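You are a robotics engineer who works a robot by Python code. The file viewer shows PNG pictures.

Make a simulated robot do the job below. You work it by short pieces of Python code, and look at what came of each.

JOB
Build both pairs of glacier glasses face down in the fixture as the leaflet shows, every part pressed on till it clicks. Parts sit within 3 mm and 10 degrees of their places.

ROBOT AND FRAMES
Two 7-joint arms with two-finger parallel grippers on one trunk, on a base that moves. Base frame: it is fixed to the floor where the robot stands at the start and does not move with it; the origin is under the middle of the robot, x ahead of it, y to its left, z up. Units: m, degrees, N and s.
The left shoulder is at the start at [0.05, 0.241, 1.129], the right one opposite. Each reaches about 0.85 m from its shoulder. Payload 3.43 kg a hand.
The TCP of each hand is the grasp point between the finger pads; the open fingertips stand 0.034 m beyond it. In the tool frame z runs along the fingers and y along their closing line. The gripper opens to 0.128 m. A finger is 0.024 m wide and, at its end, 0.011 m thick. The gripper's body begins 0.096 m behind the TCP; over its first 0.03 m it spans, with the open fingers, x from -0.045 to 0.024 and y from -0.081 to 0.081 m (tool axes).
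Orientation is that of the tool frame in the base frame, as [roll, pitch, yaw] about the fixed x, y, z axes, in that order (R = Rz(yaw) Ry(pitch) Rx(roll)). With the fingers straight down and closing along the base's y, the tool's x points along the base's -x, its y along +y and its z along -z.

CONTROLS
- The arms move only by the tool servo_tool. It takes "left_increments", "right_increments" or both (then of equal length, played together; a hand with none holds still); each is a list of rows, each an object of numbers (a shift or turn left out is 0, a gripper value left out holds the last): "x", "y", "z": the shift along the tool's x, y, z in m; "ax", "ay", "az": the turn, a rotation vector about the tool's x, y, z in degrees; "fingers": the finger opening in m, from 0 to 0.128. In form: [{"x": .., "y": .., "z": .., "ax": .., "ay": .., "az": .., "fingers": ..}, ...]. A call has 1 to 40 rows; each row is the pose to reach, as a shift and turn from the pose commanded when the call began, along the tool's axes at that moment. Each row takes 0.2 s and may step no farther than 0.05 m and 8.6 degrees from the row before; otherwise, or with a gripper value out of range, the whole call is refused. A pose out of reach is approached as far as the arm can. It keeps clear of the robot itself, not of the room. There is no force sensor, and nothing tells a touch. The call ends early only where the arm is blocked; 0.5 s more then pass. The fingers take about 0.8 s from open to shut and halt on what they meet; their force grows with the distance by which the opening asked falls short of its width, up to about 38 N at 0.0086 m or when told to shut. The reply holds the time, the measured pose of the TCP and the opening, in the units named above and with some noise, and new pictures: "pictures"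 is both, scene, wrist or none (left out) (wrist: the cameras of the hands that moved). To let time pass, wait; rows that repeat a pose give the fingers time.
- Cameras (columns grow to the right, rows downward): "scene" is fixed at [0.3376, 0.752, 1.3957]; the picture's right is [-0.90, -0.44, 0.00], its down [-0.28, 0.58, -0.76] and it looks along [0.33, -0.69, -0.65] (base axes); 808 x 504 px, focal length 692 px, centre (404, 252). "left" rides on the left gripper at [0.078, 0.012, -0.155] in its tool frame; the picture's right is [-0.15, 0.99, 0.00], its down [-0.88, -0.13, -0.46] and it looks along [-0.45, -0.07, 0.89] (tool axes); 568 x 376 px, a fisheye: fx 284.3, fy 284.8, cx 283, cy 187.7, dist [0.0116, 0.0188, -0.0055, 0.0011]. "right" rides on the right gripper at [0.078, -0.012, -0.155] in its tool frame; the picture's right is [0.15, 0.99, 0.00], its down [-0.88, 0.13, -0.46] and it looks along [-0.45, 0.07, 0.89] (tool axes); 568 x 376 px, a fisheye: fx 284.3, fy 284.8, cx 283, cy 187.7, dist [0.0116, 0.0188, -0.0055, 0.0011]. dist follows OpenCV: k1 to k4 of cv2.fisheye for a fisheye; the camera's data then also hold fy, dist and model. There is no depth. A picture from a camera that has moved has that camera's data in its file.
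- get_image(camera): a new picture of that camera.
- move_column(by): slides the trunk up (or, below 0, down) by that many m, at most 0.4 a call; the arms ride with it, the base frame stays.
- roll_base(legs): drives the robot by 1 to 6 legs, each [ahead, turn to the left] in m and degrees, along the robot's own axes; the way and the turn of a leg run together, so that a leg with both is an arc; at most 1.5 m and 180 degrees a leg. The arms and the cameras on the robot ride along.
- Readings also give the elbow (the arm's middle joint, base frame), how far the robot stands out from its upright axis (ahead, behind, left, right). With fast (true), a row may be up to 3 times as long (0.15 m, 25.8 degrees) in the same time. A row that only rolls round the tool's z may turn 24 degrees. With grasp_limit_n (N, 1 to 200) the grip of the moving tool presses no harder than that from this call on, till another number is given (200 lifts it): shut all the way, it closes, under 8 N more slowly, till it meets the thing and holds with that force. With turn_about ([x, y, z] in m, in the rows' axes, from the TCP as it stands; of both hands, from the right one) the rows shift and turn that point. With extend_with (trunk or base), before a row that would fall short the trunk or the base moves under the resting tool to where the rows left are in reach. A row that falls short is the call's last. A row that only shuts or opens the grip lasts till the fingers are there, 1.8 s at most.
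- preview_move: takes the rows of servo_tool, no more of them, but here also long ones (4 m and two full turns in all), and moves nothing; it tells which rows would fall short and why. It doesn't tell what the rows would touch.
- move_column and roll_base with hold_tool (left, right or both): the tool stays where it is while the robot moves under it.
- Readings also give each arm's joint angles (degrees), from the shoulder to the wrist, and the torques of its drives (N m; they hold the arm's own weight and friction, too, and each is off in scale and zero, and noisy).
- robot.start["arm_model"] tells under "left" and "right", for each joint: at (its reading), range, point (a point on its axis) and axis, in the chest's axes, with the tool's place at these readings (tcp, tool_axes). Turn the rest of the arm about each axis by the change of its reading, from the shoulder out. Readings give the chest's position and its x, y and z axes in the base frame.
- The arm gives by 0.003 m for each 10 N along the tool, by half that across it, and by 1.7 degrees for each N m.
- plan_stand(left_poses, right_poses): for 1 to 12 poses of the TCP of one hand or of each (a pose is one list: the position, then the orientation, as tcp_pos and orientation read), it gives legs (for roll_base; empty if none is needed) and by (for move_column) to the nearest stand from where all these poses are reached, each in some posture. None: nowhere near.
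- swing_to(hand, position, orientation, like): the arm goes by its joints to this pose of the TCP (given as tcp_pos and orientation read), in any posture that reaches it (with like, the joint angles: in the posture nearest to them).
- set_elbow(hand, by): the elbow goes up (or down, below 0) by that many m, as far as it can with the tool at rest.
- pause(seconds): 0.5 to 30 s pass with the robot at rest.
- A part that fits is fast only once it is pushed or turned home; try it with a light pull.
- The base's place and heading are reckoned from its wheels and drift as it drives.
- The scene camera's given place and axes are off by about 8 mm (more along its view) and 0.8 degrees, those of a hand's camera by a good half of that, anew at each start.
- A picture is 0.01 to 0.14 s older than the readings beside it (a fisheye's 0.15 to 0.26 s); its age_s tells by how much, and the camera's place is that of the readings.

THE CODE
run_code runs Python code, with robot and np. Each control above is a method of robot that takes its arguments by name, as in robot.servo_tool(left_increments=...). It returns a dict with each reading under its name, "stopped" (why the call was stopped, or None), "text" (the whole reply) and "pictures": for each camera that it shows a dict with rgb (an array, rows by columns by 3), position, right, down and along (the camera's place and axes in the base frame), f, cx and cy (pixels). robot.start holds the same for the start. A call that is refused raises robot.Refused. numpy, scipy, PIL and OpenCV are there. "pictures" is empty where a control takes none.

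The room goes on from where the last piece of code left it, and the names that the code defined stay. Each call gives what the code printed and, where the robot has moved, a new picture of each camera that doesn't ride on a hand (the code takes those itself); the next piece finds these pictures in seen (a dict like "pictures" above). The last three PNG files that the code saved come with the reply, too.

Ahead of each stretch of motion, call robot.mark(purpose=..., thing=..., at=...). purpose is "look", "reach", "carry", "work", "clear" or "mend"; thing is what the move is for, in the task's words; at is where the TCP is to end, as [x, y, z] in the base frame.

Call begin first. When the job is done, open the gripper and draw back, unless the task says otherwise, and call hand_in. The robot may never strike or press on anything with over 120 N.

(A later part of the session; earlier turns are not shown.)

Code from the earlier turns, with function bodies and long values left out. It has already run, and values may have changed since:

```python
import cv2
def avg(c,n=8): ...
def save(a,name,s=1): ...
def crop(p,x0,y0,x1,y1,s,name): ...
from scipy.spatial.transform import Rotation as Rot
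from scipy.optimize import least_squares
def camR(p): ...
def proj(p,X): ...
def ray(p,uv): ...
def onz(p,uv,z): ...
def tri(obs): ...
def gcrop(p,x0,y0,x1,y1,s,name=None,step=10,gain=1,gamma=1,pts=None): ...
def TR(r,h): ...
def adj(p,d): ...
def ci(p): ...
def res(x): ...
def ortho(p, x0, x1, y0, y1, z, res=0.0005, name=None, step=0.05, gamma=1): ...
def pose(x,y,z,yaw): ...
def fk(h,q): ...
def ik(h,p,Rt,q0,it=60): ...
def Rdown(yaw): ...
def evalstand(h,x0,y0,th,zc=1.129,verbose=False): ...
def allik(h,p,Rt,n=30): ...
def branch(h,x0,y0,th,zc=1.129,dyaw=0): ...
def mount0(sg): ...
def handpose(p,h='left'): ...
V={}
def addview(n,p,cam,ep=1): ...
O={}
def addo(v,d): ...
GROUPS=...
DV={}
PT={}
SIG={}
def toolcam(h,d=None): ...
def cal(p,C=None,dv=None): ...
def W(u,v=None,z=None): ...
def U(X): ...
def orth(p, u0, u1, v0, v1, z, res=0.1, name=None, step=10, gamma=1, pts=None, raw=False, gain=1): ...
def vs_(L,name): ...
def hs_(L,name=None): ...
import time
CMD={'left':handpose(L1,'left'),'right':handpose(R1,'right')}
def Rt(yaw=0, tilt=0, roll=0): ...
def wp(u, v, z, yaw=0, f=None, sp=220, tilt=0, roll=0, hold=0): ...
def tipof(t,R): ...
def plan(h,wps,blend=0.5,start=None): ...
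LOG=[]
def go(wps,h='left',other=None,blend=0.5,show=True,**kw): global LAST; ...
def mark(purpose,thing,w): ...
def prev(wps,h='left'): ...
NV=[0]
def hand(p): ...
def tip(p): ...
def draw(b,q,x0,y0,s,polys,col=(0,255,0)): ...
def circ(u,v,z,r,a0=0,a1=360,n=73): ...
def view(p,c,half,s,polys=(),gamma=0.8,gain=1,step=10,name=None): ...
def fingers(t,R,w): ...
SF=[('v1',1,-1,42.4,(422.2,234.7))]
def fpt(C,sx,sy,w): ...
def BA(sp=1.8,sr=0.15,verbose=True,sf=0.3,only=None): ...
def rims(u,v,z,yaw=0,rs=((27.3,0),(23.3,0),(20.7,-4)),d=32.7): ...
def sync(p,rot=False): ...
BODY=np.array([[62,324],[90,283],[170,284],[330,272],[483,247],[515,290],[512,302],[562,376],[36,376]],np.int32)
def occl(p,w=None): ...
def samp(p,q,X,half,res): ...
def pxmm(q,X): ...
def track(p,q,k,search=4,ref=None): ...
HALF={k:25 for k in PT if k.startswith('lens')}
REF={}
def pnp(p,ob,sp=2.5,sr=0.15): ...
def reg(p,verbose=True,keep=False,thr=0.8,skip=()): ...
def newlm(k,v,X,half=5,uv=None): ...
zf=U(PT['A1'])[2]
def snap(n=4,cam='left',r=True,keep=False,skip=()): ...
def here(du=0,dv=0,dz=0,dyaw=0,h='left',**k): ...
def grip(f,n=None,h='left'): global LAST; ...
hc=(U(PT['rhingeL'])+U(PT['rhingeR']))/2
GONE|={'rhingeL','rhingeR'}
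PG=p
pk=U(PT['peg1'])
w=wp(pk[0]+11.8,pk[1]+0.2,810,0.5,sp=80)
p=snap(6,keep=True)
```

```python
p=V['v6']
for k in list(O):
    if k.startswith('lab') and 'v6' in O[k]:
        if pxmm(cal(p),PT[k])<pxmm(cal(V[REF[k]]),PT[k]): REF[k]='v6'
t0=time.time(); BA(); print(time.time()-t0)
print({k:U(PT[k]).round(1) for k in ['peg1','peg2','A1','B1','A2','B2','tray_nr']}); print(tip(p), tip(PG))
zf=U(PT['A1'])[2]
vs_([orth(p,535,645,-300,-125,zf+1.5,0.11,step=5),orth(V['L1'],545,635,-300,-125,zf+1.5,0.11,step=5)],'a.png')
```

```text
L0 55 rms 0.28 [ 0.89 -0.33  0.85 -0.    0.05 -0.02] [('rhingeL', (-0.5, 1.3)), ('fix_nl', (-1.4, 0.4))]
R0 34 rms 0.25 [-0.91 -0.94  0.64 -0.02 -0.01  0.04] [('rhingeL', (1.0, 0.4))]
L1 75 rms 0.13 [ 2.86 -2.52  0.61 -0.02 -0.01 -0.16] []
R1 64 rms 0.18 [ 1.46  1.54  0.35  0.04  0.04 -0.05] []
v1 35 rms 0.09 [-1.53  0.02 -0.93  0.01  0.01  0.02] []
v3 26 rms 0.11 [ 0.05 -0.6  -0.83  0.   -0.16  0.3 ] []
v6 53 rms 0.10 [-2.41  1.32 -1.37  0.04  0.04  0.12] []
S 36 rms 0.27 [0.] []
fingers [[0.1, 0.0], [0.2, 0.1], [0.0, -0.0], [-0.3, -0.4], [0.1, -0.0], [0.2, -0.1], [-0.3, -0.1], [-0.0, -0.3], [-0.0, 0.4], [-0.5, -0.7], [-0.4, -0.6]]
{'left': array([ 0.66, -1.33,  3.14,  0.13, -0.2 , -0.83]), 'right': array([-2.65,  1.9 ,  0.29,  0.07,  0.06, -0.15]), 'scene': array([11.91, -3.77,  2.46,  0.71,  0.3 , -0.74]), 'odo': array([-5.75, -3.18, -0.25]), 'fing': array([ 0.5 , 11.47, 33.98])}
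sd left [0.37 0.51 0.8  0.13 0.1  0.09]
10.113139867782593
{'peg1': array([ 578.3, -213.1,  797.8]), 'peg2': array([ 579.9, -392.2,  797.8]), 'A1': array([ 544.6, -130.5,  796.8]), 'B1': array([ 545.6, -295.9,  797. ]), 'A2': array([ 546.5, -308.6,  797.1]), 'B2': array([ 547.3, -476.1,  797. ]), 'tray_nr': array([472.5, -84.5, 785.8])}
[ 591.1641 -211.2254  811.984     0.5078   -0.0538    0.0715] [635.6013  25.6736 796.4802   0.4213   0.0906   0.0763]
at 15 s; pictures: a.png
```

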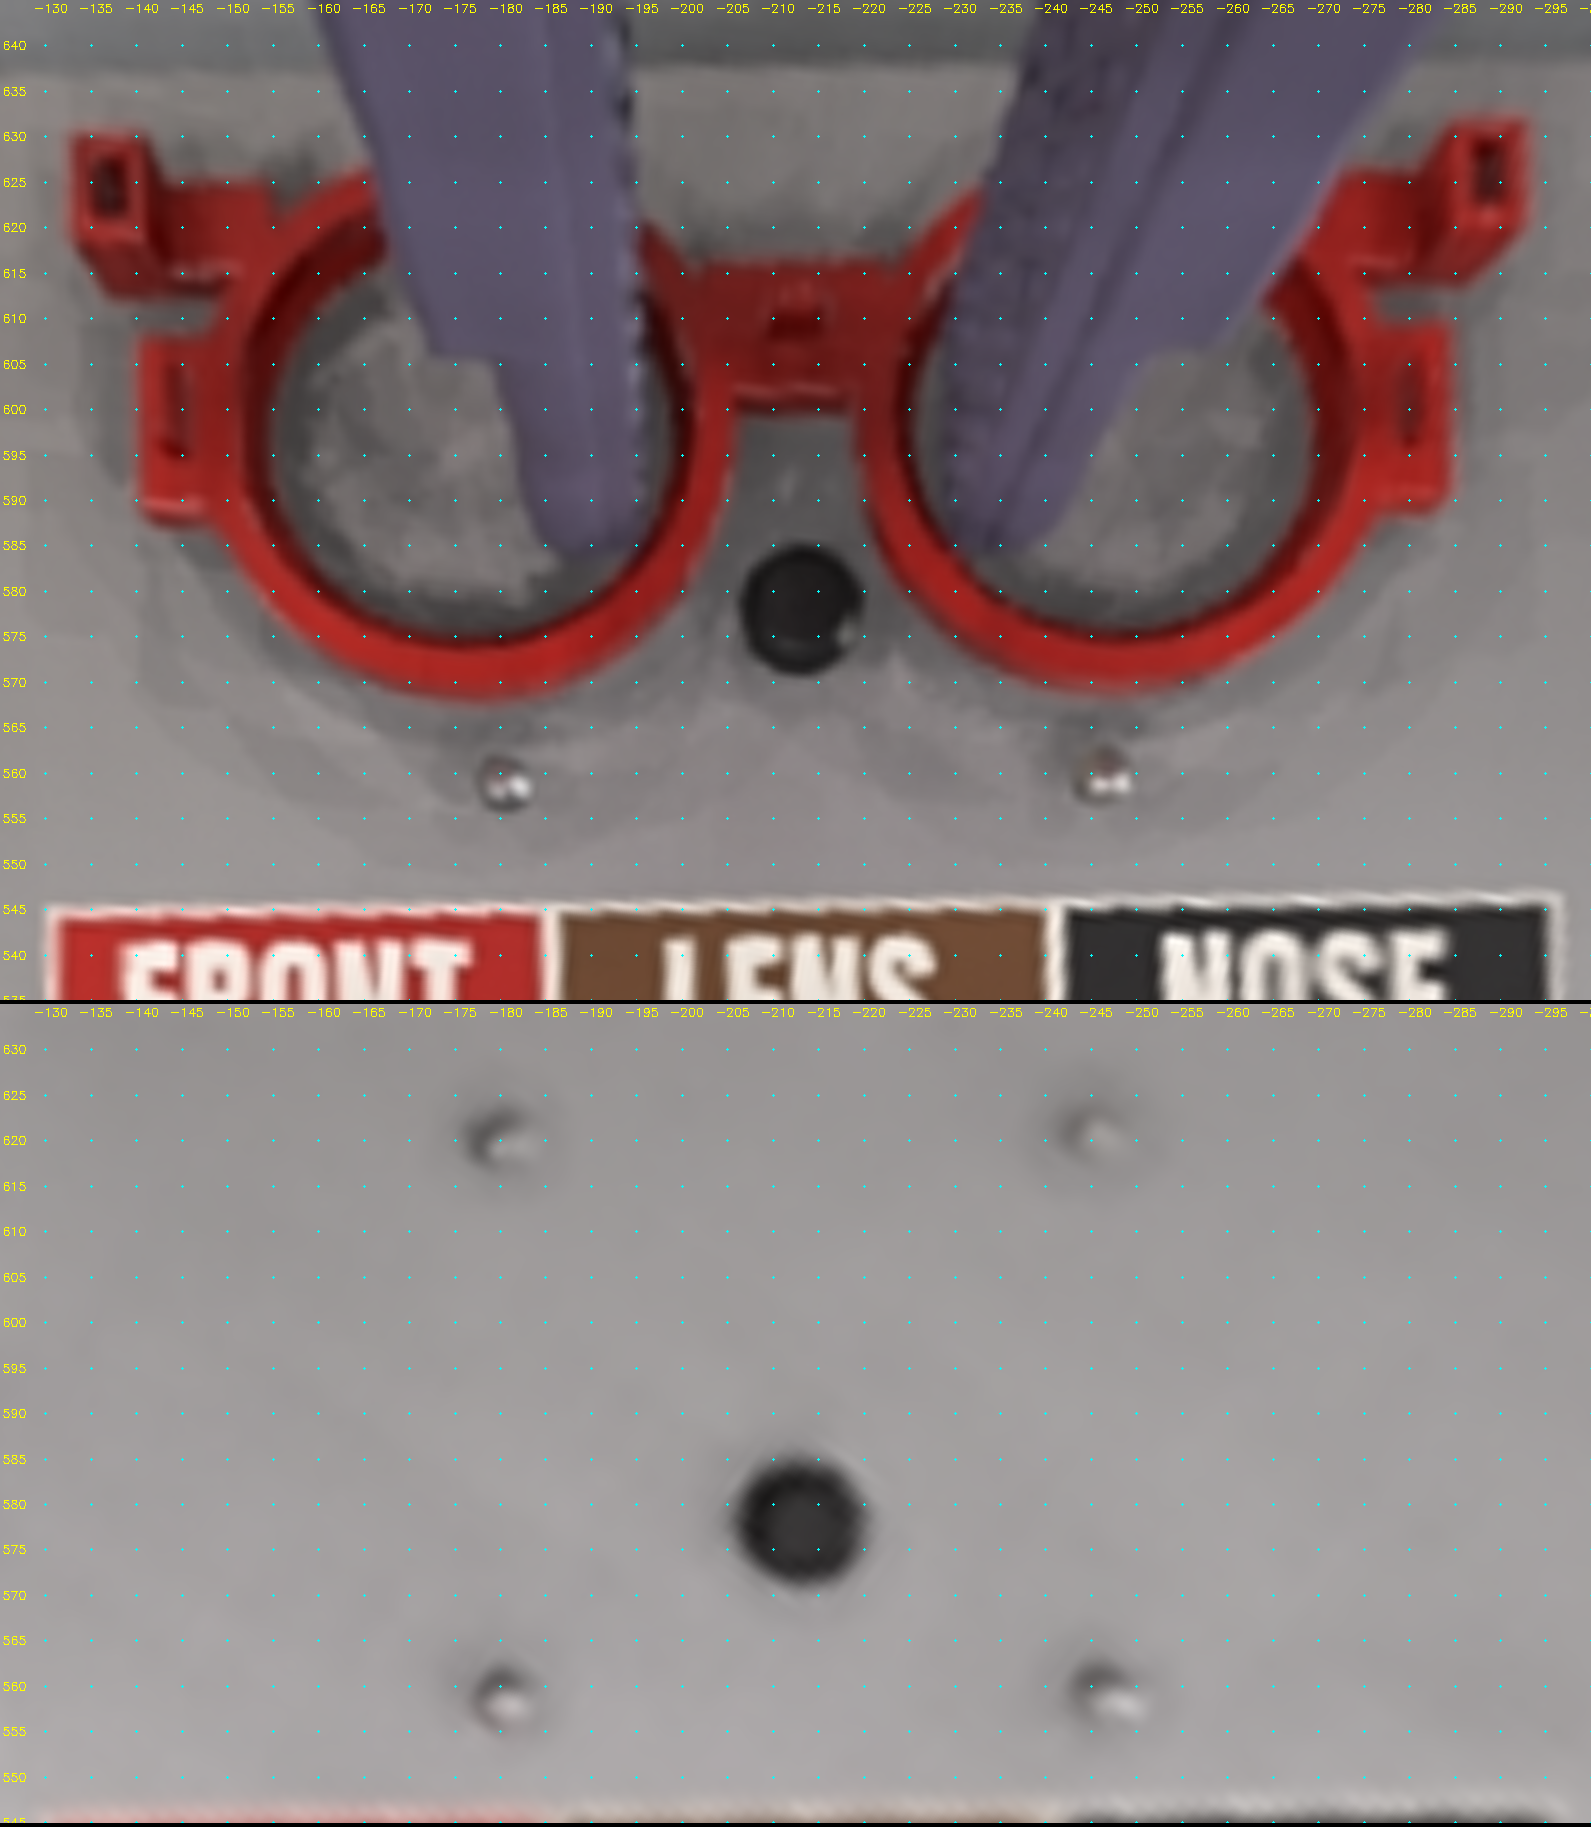

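```python
C1w=W(589.85,-213.05,796.9)
PSI=8.23; RW=Rot.from_euler('z',PSI,degrees=True).as_matrix()
C1=U(C1w); print(C1,{k:U(PT[k]).round(1) for k in ['peg1','peg2','A1','B1','A2','B2','tray_nr','tray_nl']})
print(tip(p))
sync(p); w=wp(C1[0],C1[1],805,0,sp=15); mark("carry","red front",w)
go([w],blend=0.3); p=snap(5)
c=tip(p); M=rims(c[0],c[1],c[2]+3.2,c[3],rs=((27.1,0),(22.9,0),(20,-3.5)),d=32.8)
view(p,(283,160),(100,55),8,M,name='a.png');
```

```text
[ 587.9684 -218.1892  796.9   ] {'peg1': array([ 576.4, -218.1,  797.8]), 'peg2': array([ 576.4, -397.2,  797.8]), 'A1': array([ 543.4, -135.2,  796.8]), 'B1': array([ 543. , -300.6,  797. ]), 'A2': array([ 543.8, -313.3,  797.1]), 'B2': array([ 543.1, -480.9,  797. ]), 'tray_nr': array([471.7, -88.6, 785.8]), 'tray_nl': array([471.6, 310.5, 786. ])}
[ 589.2983 -216.3762  811.984     0.0078   -0.0538    0.0715]
t 15.6 rows 4 cmd [ 587.97 -218.19  805.     -0.     -0.      0.  ] read [ 586.4 -218.4  801.9   -0.     0.1    0. ] w 0.0302 q [-57.4, 141.0, 36.3, 115.3, 102.7, -52.2, 85.6] chest 1.1327
v7 reg 53 / 57 rms 0.17 tip [ 588.55 -217.97  802.33   -0.08   -0.01    0.15] minus cmd [ 0.58  0.22 -2.67 -0.08 -0.01  0.15]
at 16 s; pictures: scene, a.png
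```

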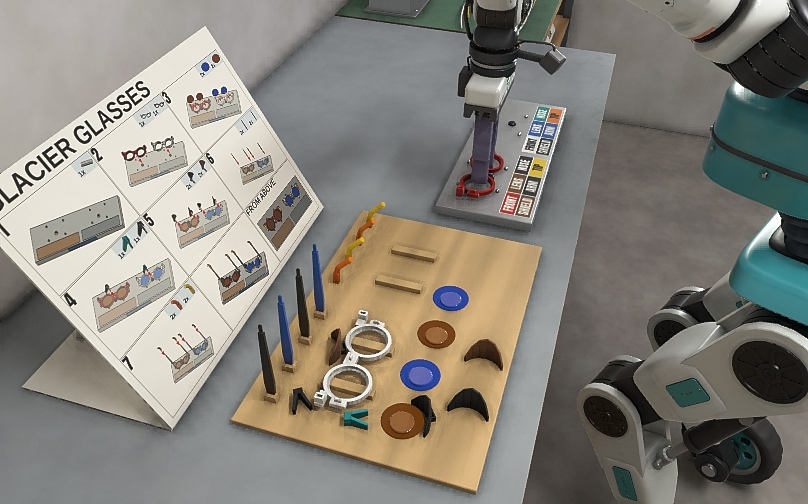

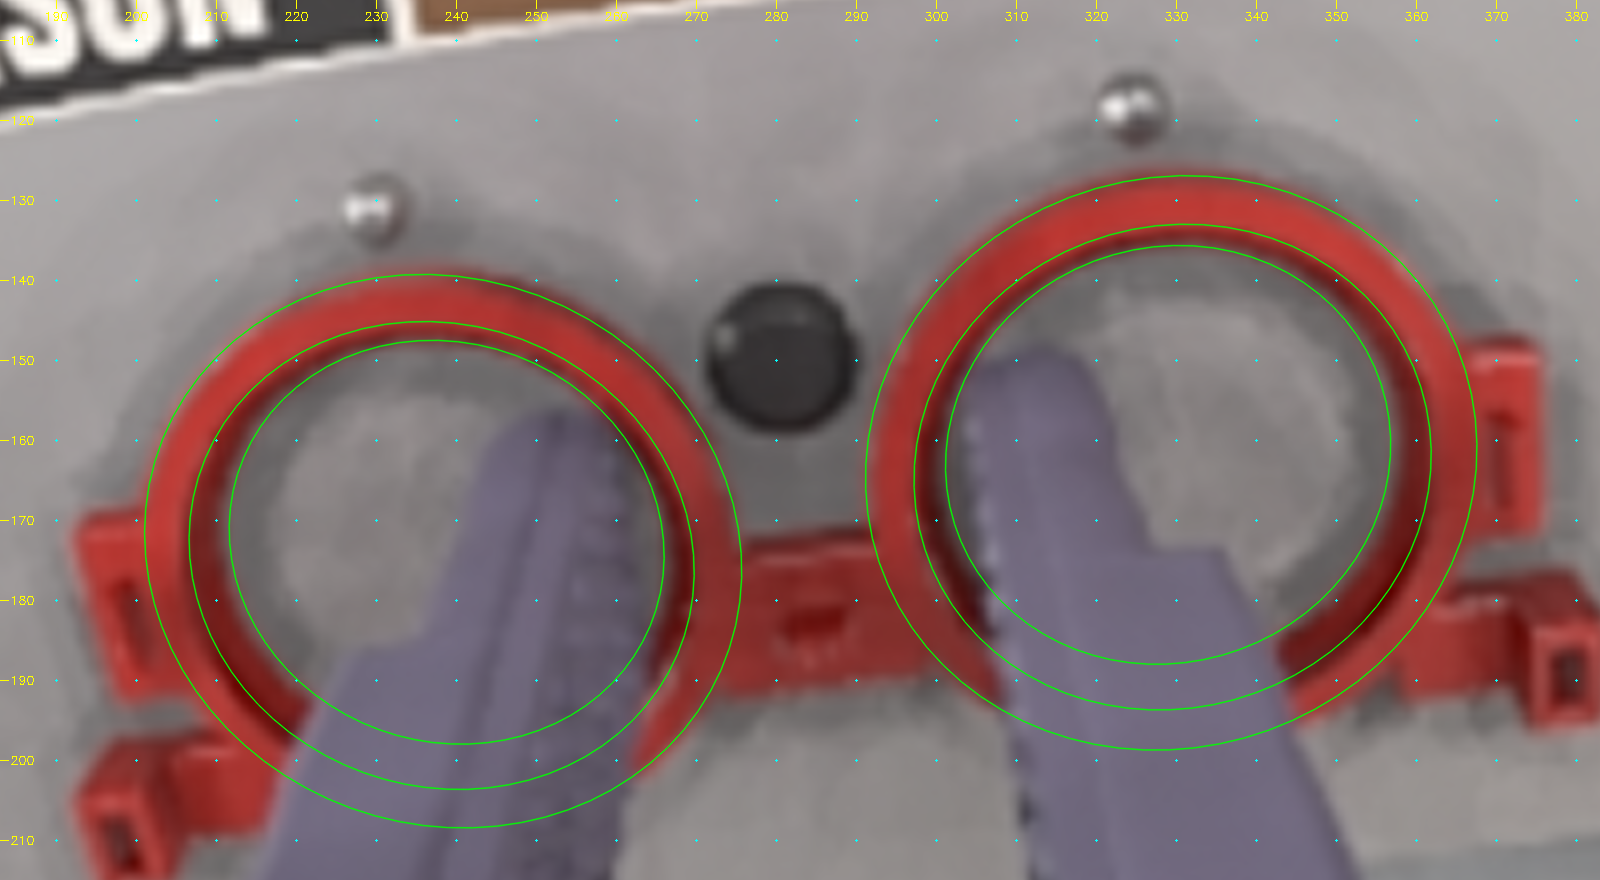

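```python
sync(p)
w=wp(C1[0],C1[1],795.0,0,sp=14,hold=0.2); mark("work","red front: press home",w)
go([w],blend=0.2); pa=snap(4); print(pa['tq'],p['tq'])
w=wp(C1[0],C1[1],802.3,0,sp=14); mark("work","red front: light pull",w)
go([w],blend=0.2); pb=snap(4); print(pb['tq'])
vs_([view(x,(283,160),(100,50),7) for x in(pa,pb)],'a.png')
```

```text
t 16.7 rows 5 cmd [ 587.97 -218.19  795.     -0.     -0.      0.  ] read [ 586.3 -218.2  797.7   -0.     0.1   -0.1] w 0.0302 q [-58.0, 141.5, 36.1, 115.2, 102.2, -51.6, 86.3] chest 1.1314
v8 reg 53 / 57 rms 0.18 tip [ 587.03 -218.77  797.58   -0.07    0.05    0.05] minus cmd [-0.94 -0.58  2.58 -0.07  0.05  0.05]
[9.2, 2.34, 3.34, -1.09, 0.01, 0.48, 0.07] [11.32, 3.08, 4.06, -1.15, -0.18, 0.06, 0.15]
t 17.7 rows 4 cmd [ 587.97 -218.19  802.3    -0.     -0.      0.  ] read [ 585.8 -218.5  801.2   -0.     0.1    0. ] w 0.0302 q [-57.4, 141.3, 36.3, 115.5, 102.6, -52.0, 86.1] chest 1.1305
v9 reg 52 / 57 rms 0.15 tip [ 586.82 -219.26  798.61   -0.1    -0.02    0.18] minus cmd [-1.15 -1.07 -3.69 -0.1  -0.02  0.18]
[12.45, 2.37, 4.15, -0.81, -0.09, -0.01, 0.16]
at 18 s; pictures: scene, a.png
```

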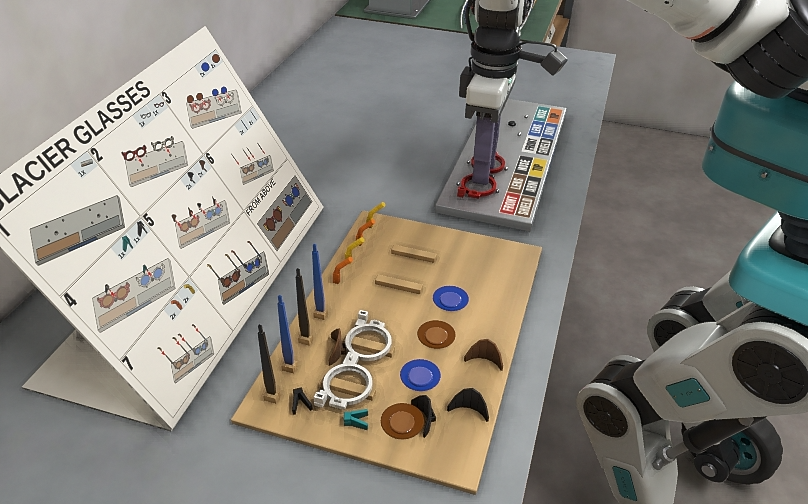

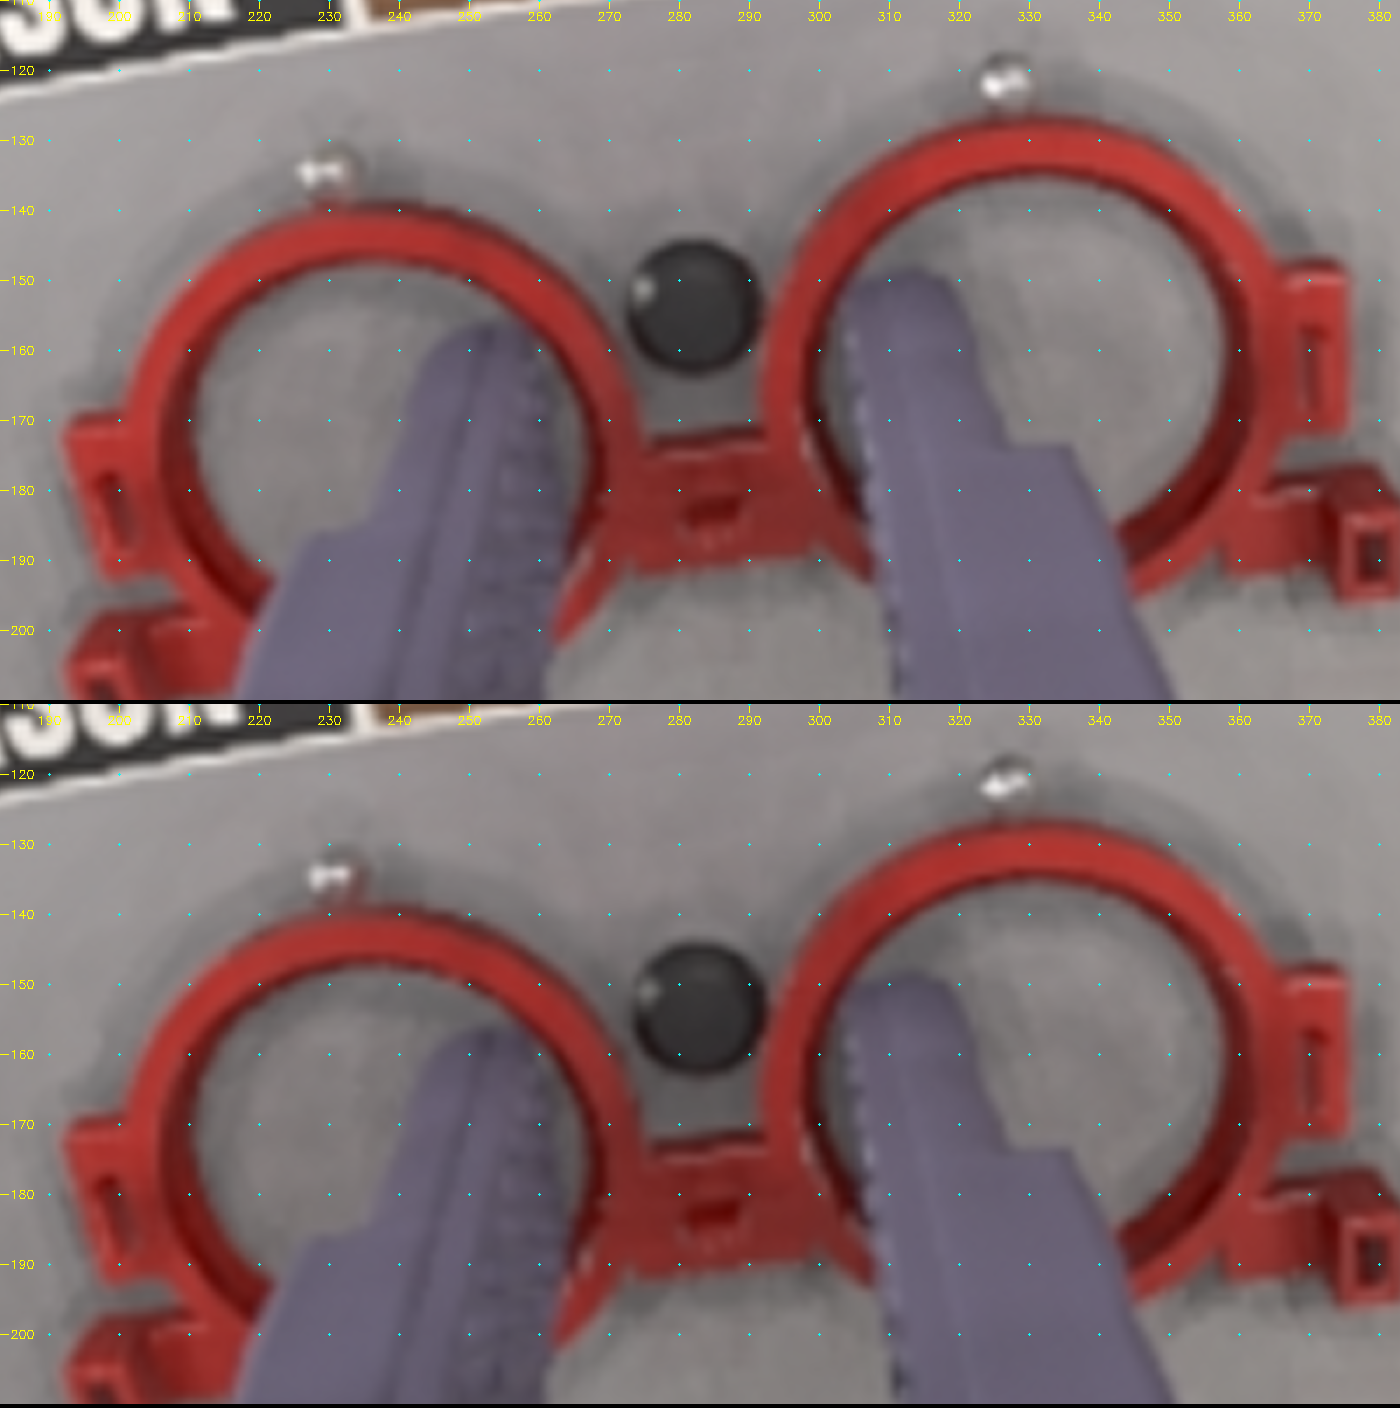

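```python
for n in ['v1','v3','v5','v6','v7','v8','v9']:
    x=V[n]; print(n,'raw',tipof(*handpose(x))[:3].round(1),'vis',tip(x)[:3].round(1),x['age_s'])
LAST=robot.pause(seconds=0.5); print(LAST['t'],tipof(*TR(LAST,'left')).round(1),LAST['chest position'])
pc=snap(4); print(pc['tq'],pc['raw'])
vs_([view(x,(283,160),(100,50),7) for x in(pb,pc)],'a.png')
```

```text
v1 raw [635.4  19.7 832.4] vis [634.7  18.3 833.2] 0.199
v3 raw [637.8  20.7 797. ] vis [636.8  20.4 797.5] 0.219
v5 raw [636.9  21.2 796.1] vis [635.8  20.1 796.5] 0.222
v6 raw [ 589.2 -214.1  810.2] vis [ 589.3 -216.4  812. ] 0.209
v7 raw [ 588.4 -218.   801.5] vis [ 588.5 -218.   802.3] 0.211
v8 raw [ 587.1 -218.9  798.5] vis [ 587.  -218.8  797.6] 0.212
v9 raw [ 587.4 -220.4  801.6] vis [ 586.8 -219.3  798.6] 0.214
18.2 [ 585.8 -218.5  801.3   -0.     0.1    0. ] [0.1575, -0.2265, 1.1306]
v10 reg 52 / 57 rms 0.14 tip [ 586.84 -219.18  800.88   -0.08   -0.05    0.18] minus cmd [-1.13 -0.99 -1.42 -0.08 -0.05  0.18]
[11.99, 2.4, 4.41, -1.18, 0.03, -0.07, 0.1] [ 587.4233 -220.4154  801.6909   -0.0298   -0.0449    0.1716]
at 18 s; pictures: scene, a.png
```

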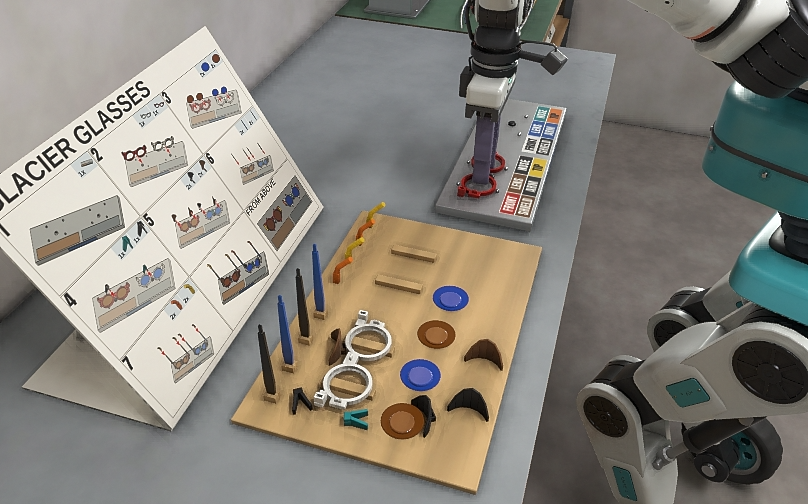

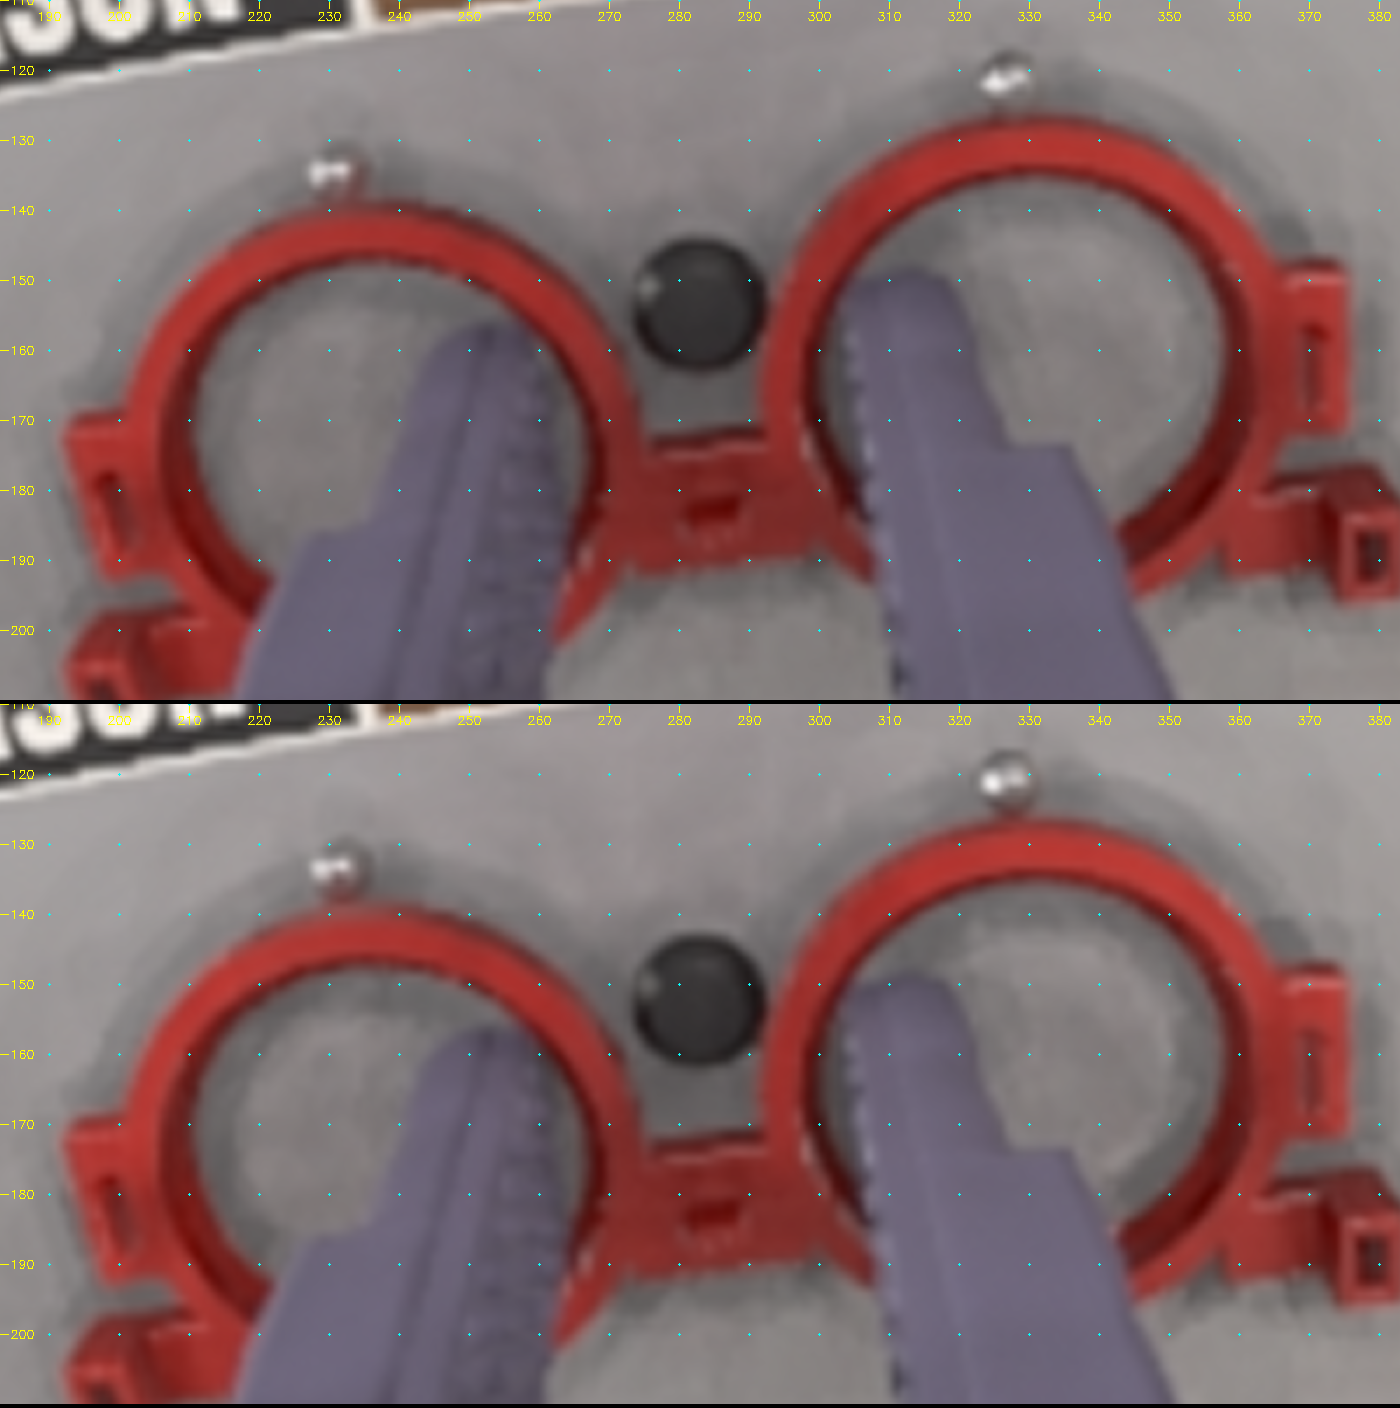

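```python
def go(wps,h='left',other=None,blend=0.5,show=True,settle=2,**kw):
    rows,end=plan(h,wps,blend); rows=rows+[rows[-1]]*settle; a={h+'_increments':rows}; ends={h:end}
    if other:
        h2='right' if h=='left' else 'left'; rows2,ends[h2]=plan(h2,other,blend)
        n=max(len(rows),len(rows2)); a={h+'_increments':rows+[rows[-1]]*(n-len(rows)),h2+'_increments':rows2+[rows2[-1]]*(n-len(rows2))}
    r=robot.servo_tool(**a,**kw); CMD.update(ends); LOG.append(r); global LAST; LAST=r
    if r['stopped']: print('STOPPED',r['stopped'],r['text'])
    if show: print('t',r['t'],'rows',len(rows),'cmd',tipof(*CMD[h])[:4].round(1),'read',tipof(*TR(r,h))[:4].round(1),'w',r[h+'_gripper_width'],'q',np.round(r[h+'_joint angles']).astype(int).tolist(),'chest',r['chest position'][2])
    return r
def force(p,p0):
    # force that the hand exerts, from the change of joint torques (bench axes)
    t,R,pts,axs=fk('left',p['q']); J=np.vstack([np.cross(axs,t-pts).T])
    F=np.linalg.lstsq(J.T[:4],(np.array(p['tq'])-p0['tq'])[:4],rcond=None)[0]
    return (np.array(LAST['chest axes']).T@F@RW).round(1)
print(force(pa,V['v7']),force(pc,V['v7']))
sync(pc)
w=wp(C1[0]-0.1,C1[1],791.5,0,sp=16); mark("work","red front: press home",w)
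go([wp(C1[0]-0.1,C1[1],799.5,0,sp=10),w],blend=0.2,grasp_limit_n=38); pa=snap(4); print(pa['raw'][:3],force(pa,pc))
view(pa,(283,160),(100,50),7,name='a.png');
```

```text
[ 0.6 -0.8 -6.1] [-0.2  1.4  3. ]
t 19.7 rows 7 cmd [ 587.9 -218.2  791.5   -0. ] read [ 586.8 -217.6  797.8   -0. ] w 0.0302 q [-58, 141, 37, 115, 102, -52, 86] chest 1.1283
v11 reg 52 / 56 rms 0.18 tip [ 587.99 -217.97  797.55   -0.11    0.01    0.04] minus cmd [ 0.12  0.22  6.05 -0.11  0.01  0.04]
[ 587.3775 -217.7226  798.5607] [  0.2  -0.9 -11.2]
at 20 s; pictures: scene, a.png
```

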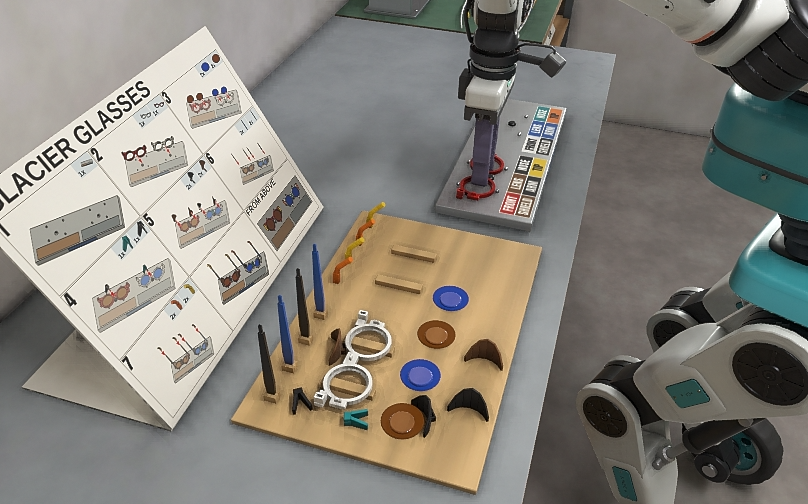

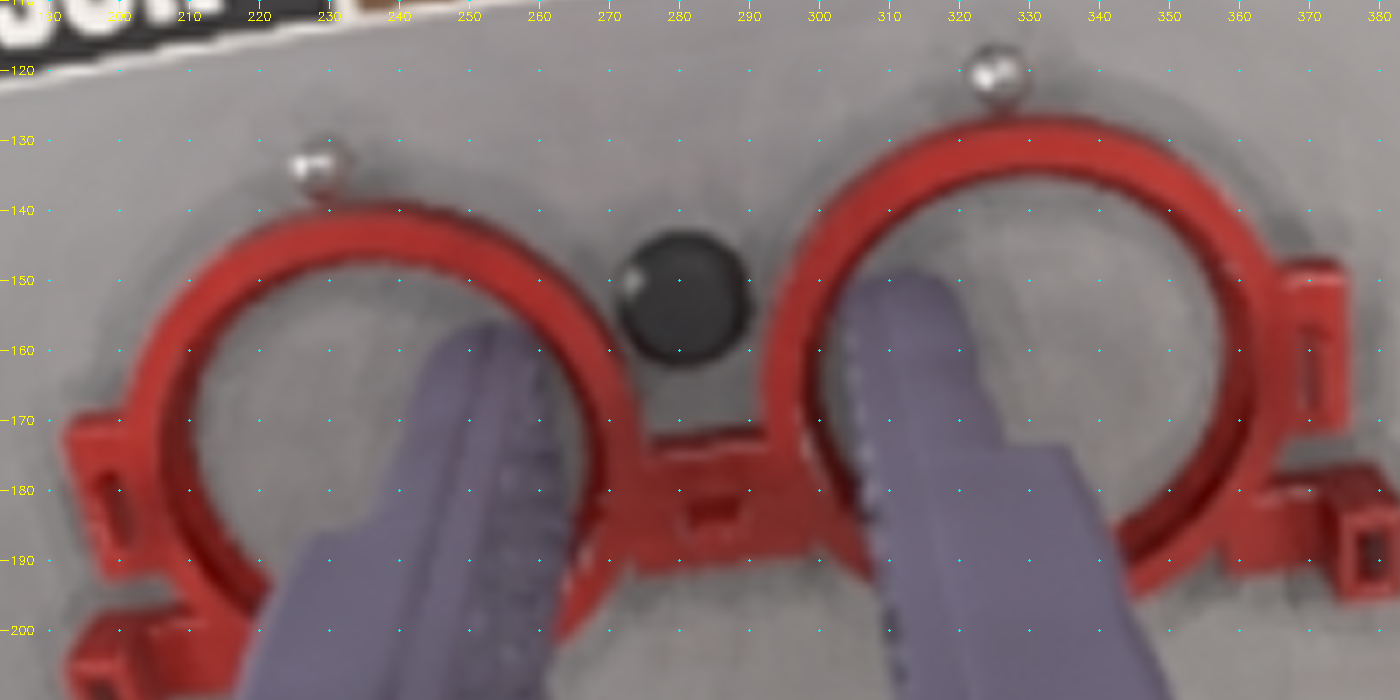

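```python
w=wp(C1[0]-0.1,C1[1],801.3,0,sp=25); mark("work","red front: light pull",w)
go([w],blend=0.2); pb=snap(4); print(pb['raw'][:3],force(pb,pc))
view(pb,(283,160),(100,50),7,name='a.png');
def shift(a,b,box):
    x0,y0,x1,y1=box; A=(a['rgb'][y0:y1,x0:x1]).astype(np.float32); B=(b['rgb'][y0:y1,x0:x1]).astype(np.float32)
    f=lambda I:(I[...,0]-I[...,1])/(I.sum(-1)+30)
    Wm=np.eye(2,3,dtype=np.float32); cc,Wm=cv2.findTransformECC(f(A),f(B),Wm,cv2.MOTION_TRANSLATION); return Wm[:,2].round(2)
for x in [V['v6'],V['v8'],pc,pa,pb]: print(x['name'],shift(PG,x,(188,130,240,220)),shift(PG,x,(340,120,390,200)))
```

```text
t 20.8 rows 5 cmd [ 587.9 -218.2  801.3   -0. ] read [ 587.4 -216.3  803.    -0. ] w 0.0302 q [-57, 140, 37, 116, 102, -53, 86] chest 1.1291
v12 reg 52 / 57 rms 0.14 tip [ 587.02 -217.26  800.85   -0.09    0.03    0.18] minus cmd [-0.85  0.92 -0.45 -0.09  0.03  0.18]
[ 589.0567 -217.5406  802.561 ] [-0.8  1.   2.2]
v6 [0.02 0.18] [0.28 0.21]
v8 [-0.04  0.2 ] [0.31 0.13]
v10 [-0.04  0.13] [0.25 0.17]
v11 [-0.03  0.2 ] [0.17 0.13]
v12 [-0.03  0.17] [0.13 0.1 ]
at 21 s; pictures: scene, a.png
```

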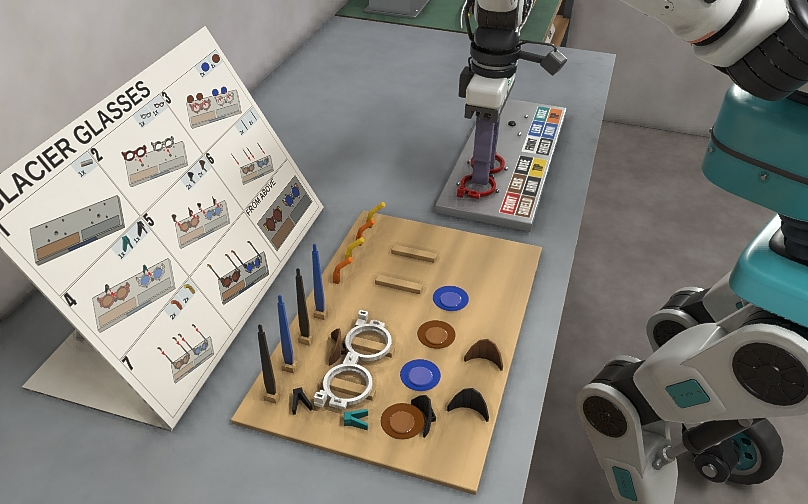

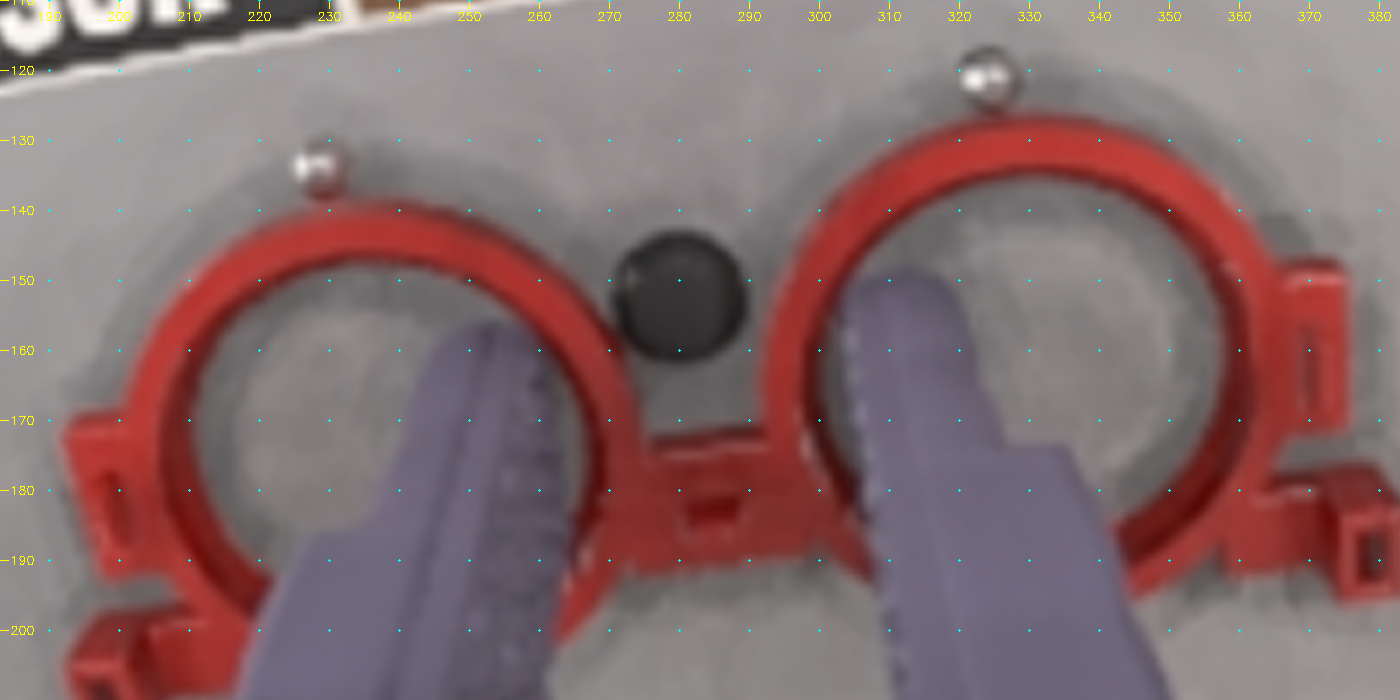

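```python
S4=snap(8,'scene')
c=tip(pb)
hs_([view(pb,(515,175),(50,50),8),view(S4,(405,268),(35,35),12)],'a.png')
hs_([view(V[n],(c[0],c[1],800),(32,32),14) for n in [S4['name']]]+[view(snap(4,'right',r=False),(c[0],c[1],800),(32,32),14)],'b.png')
```

```text
at 21 s; pictures: a.png, b.png
```

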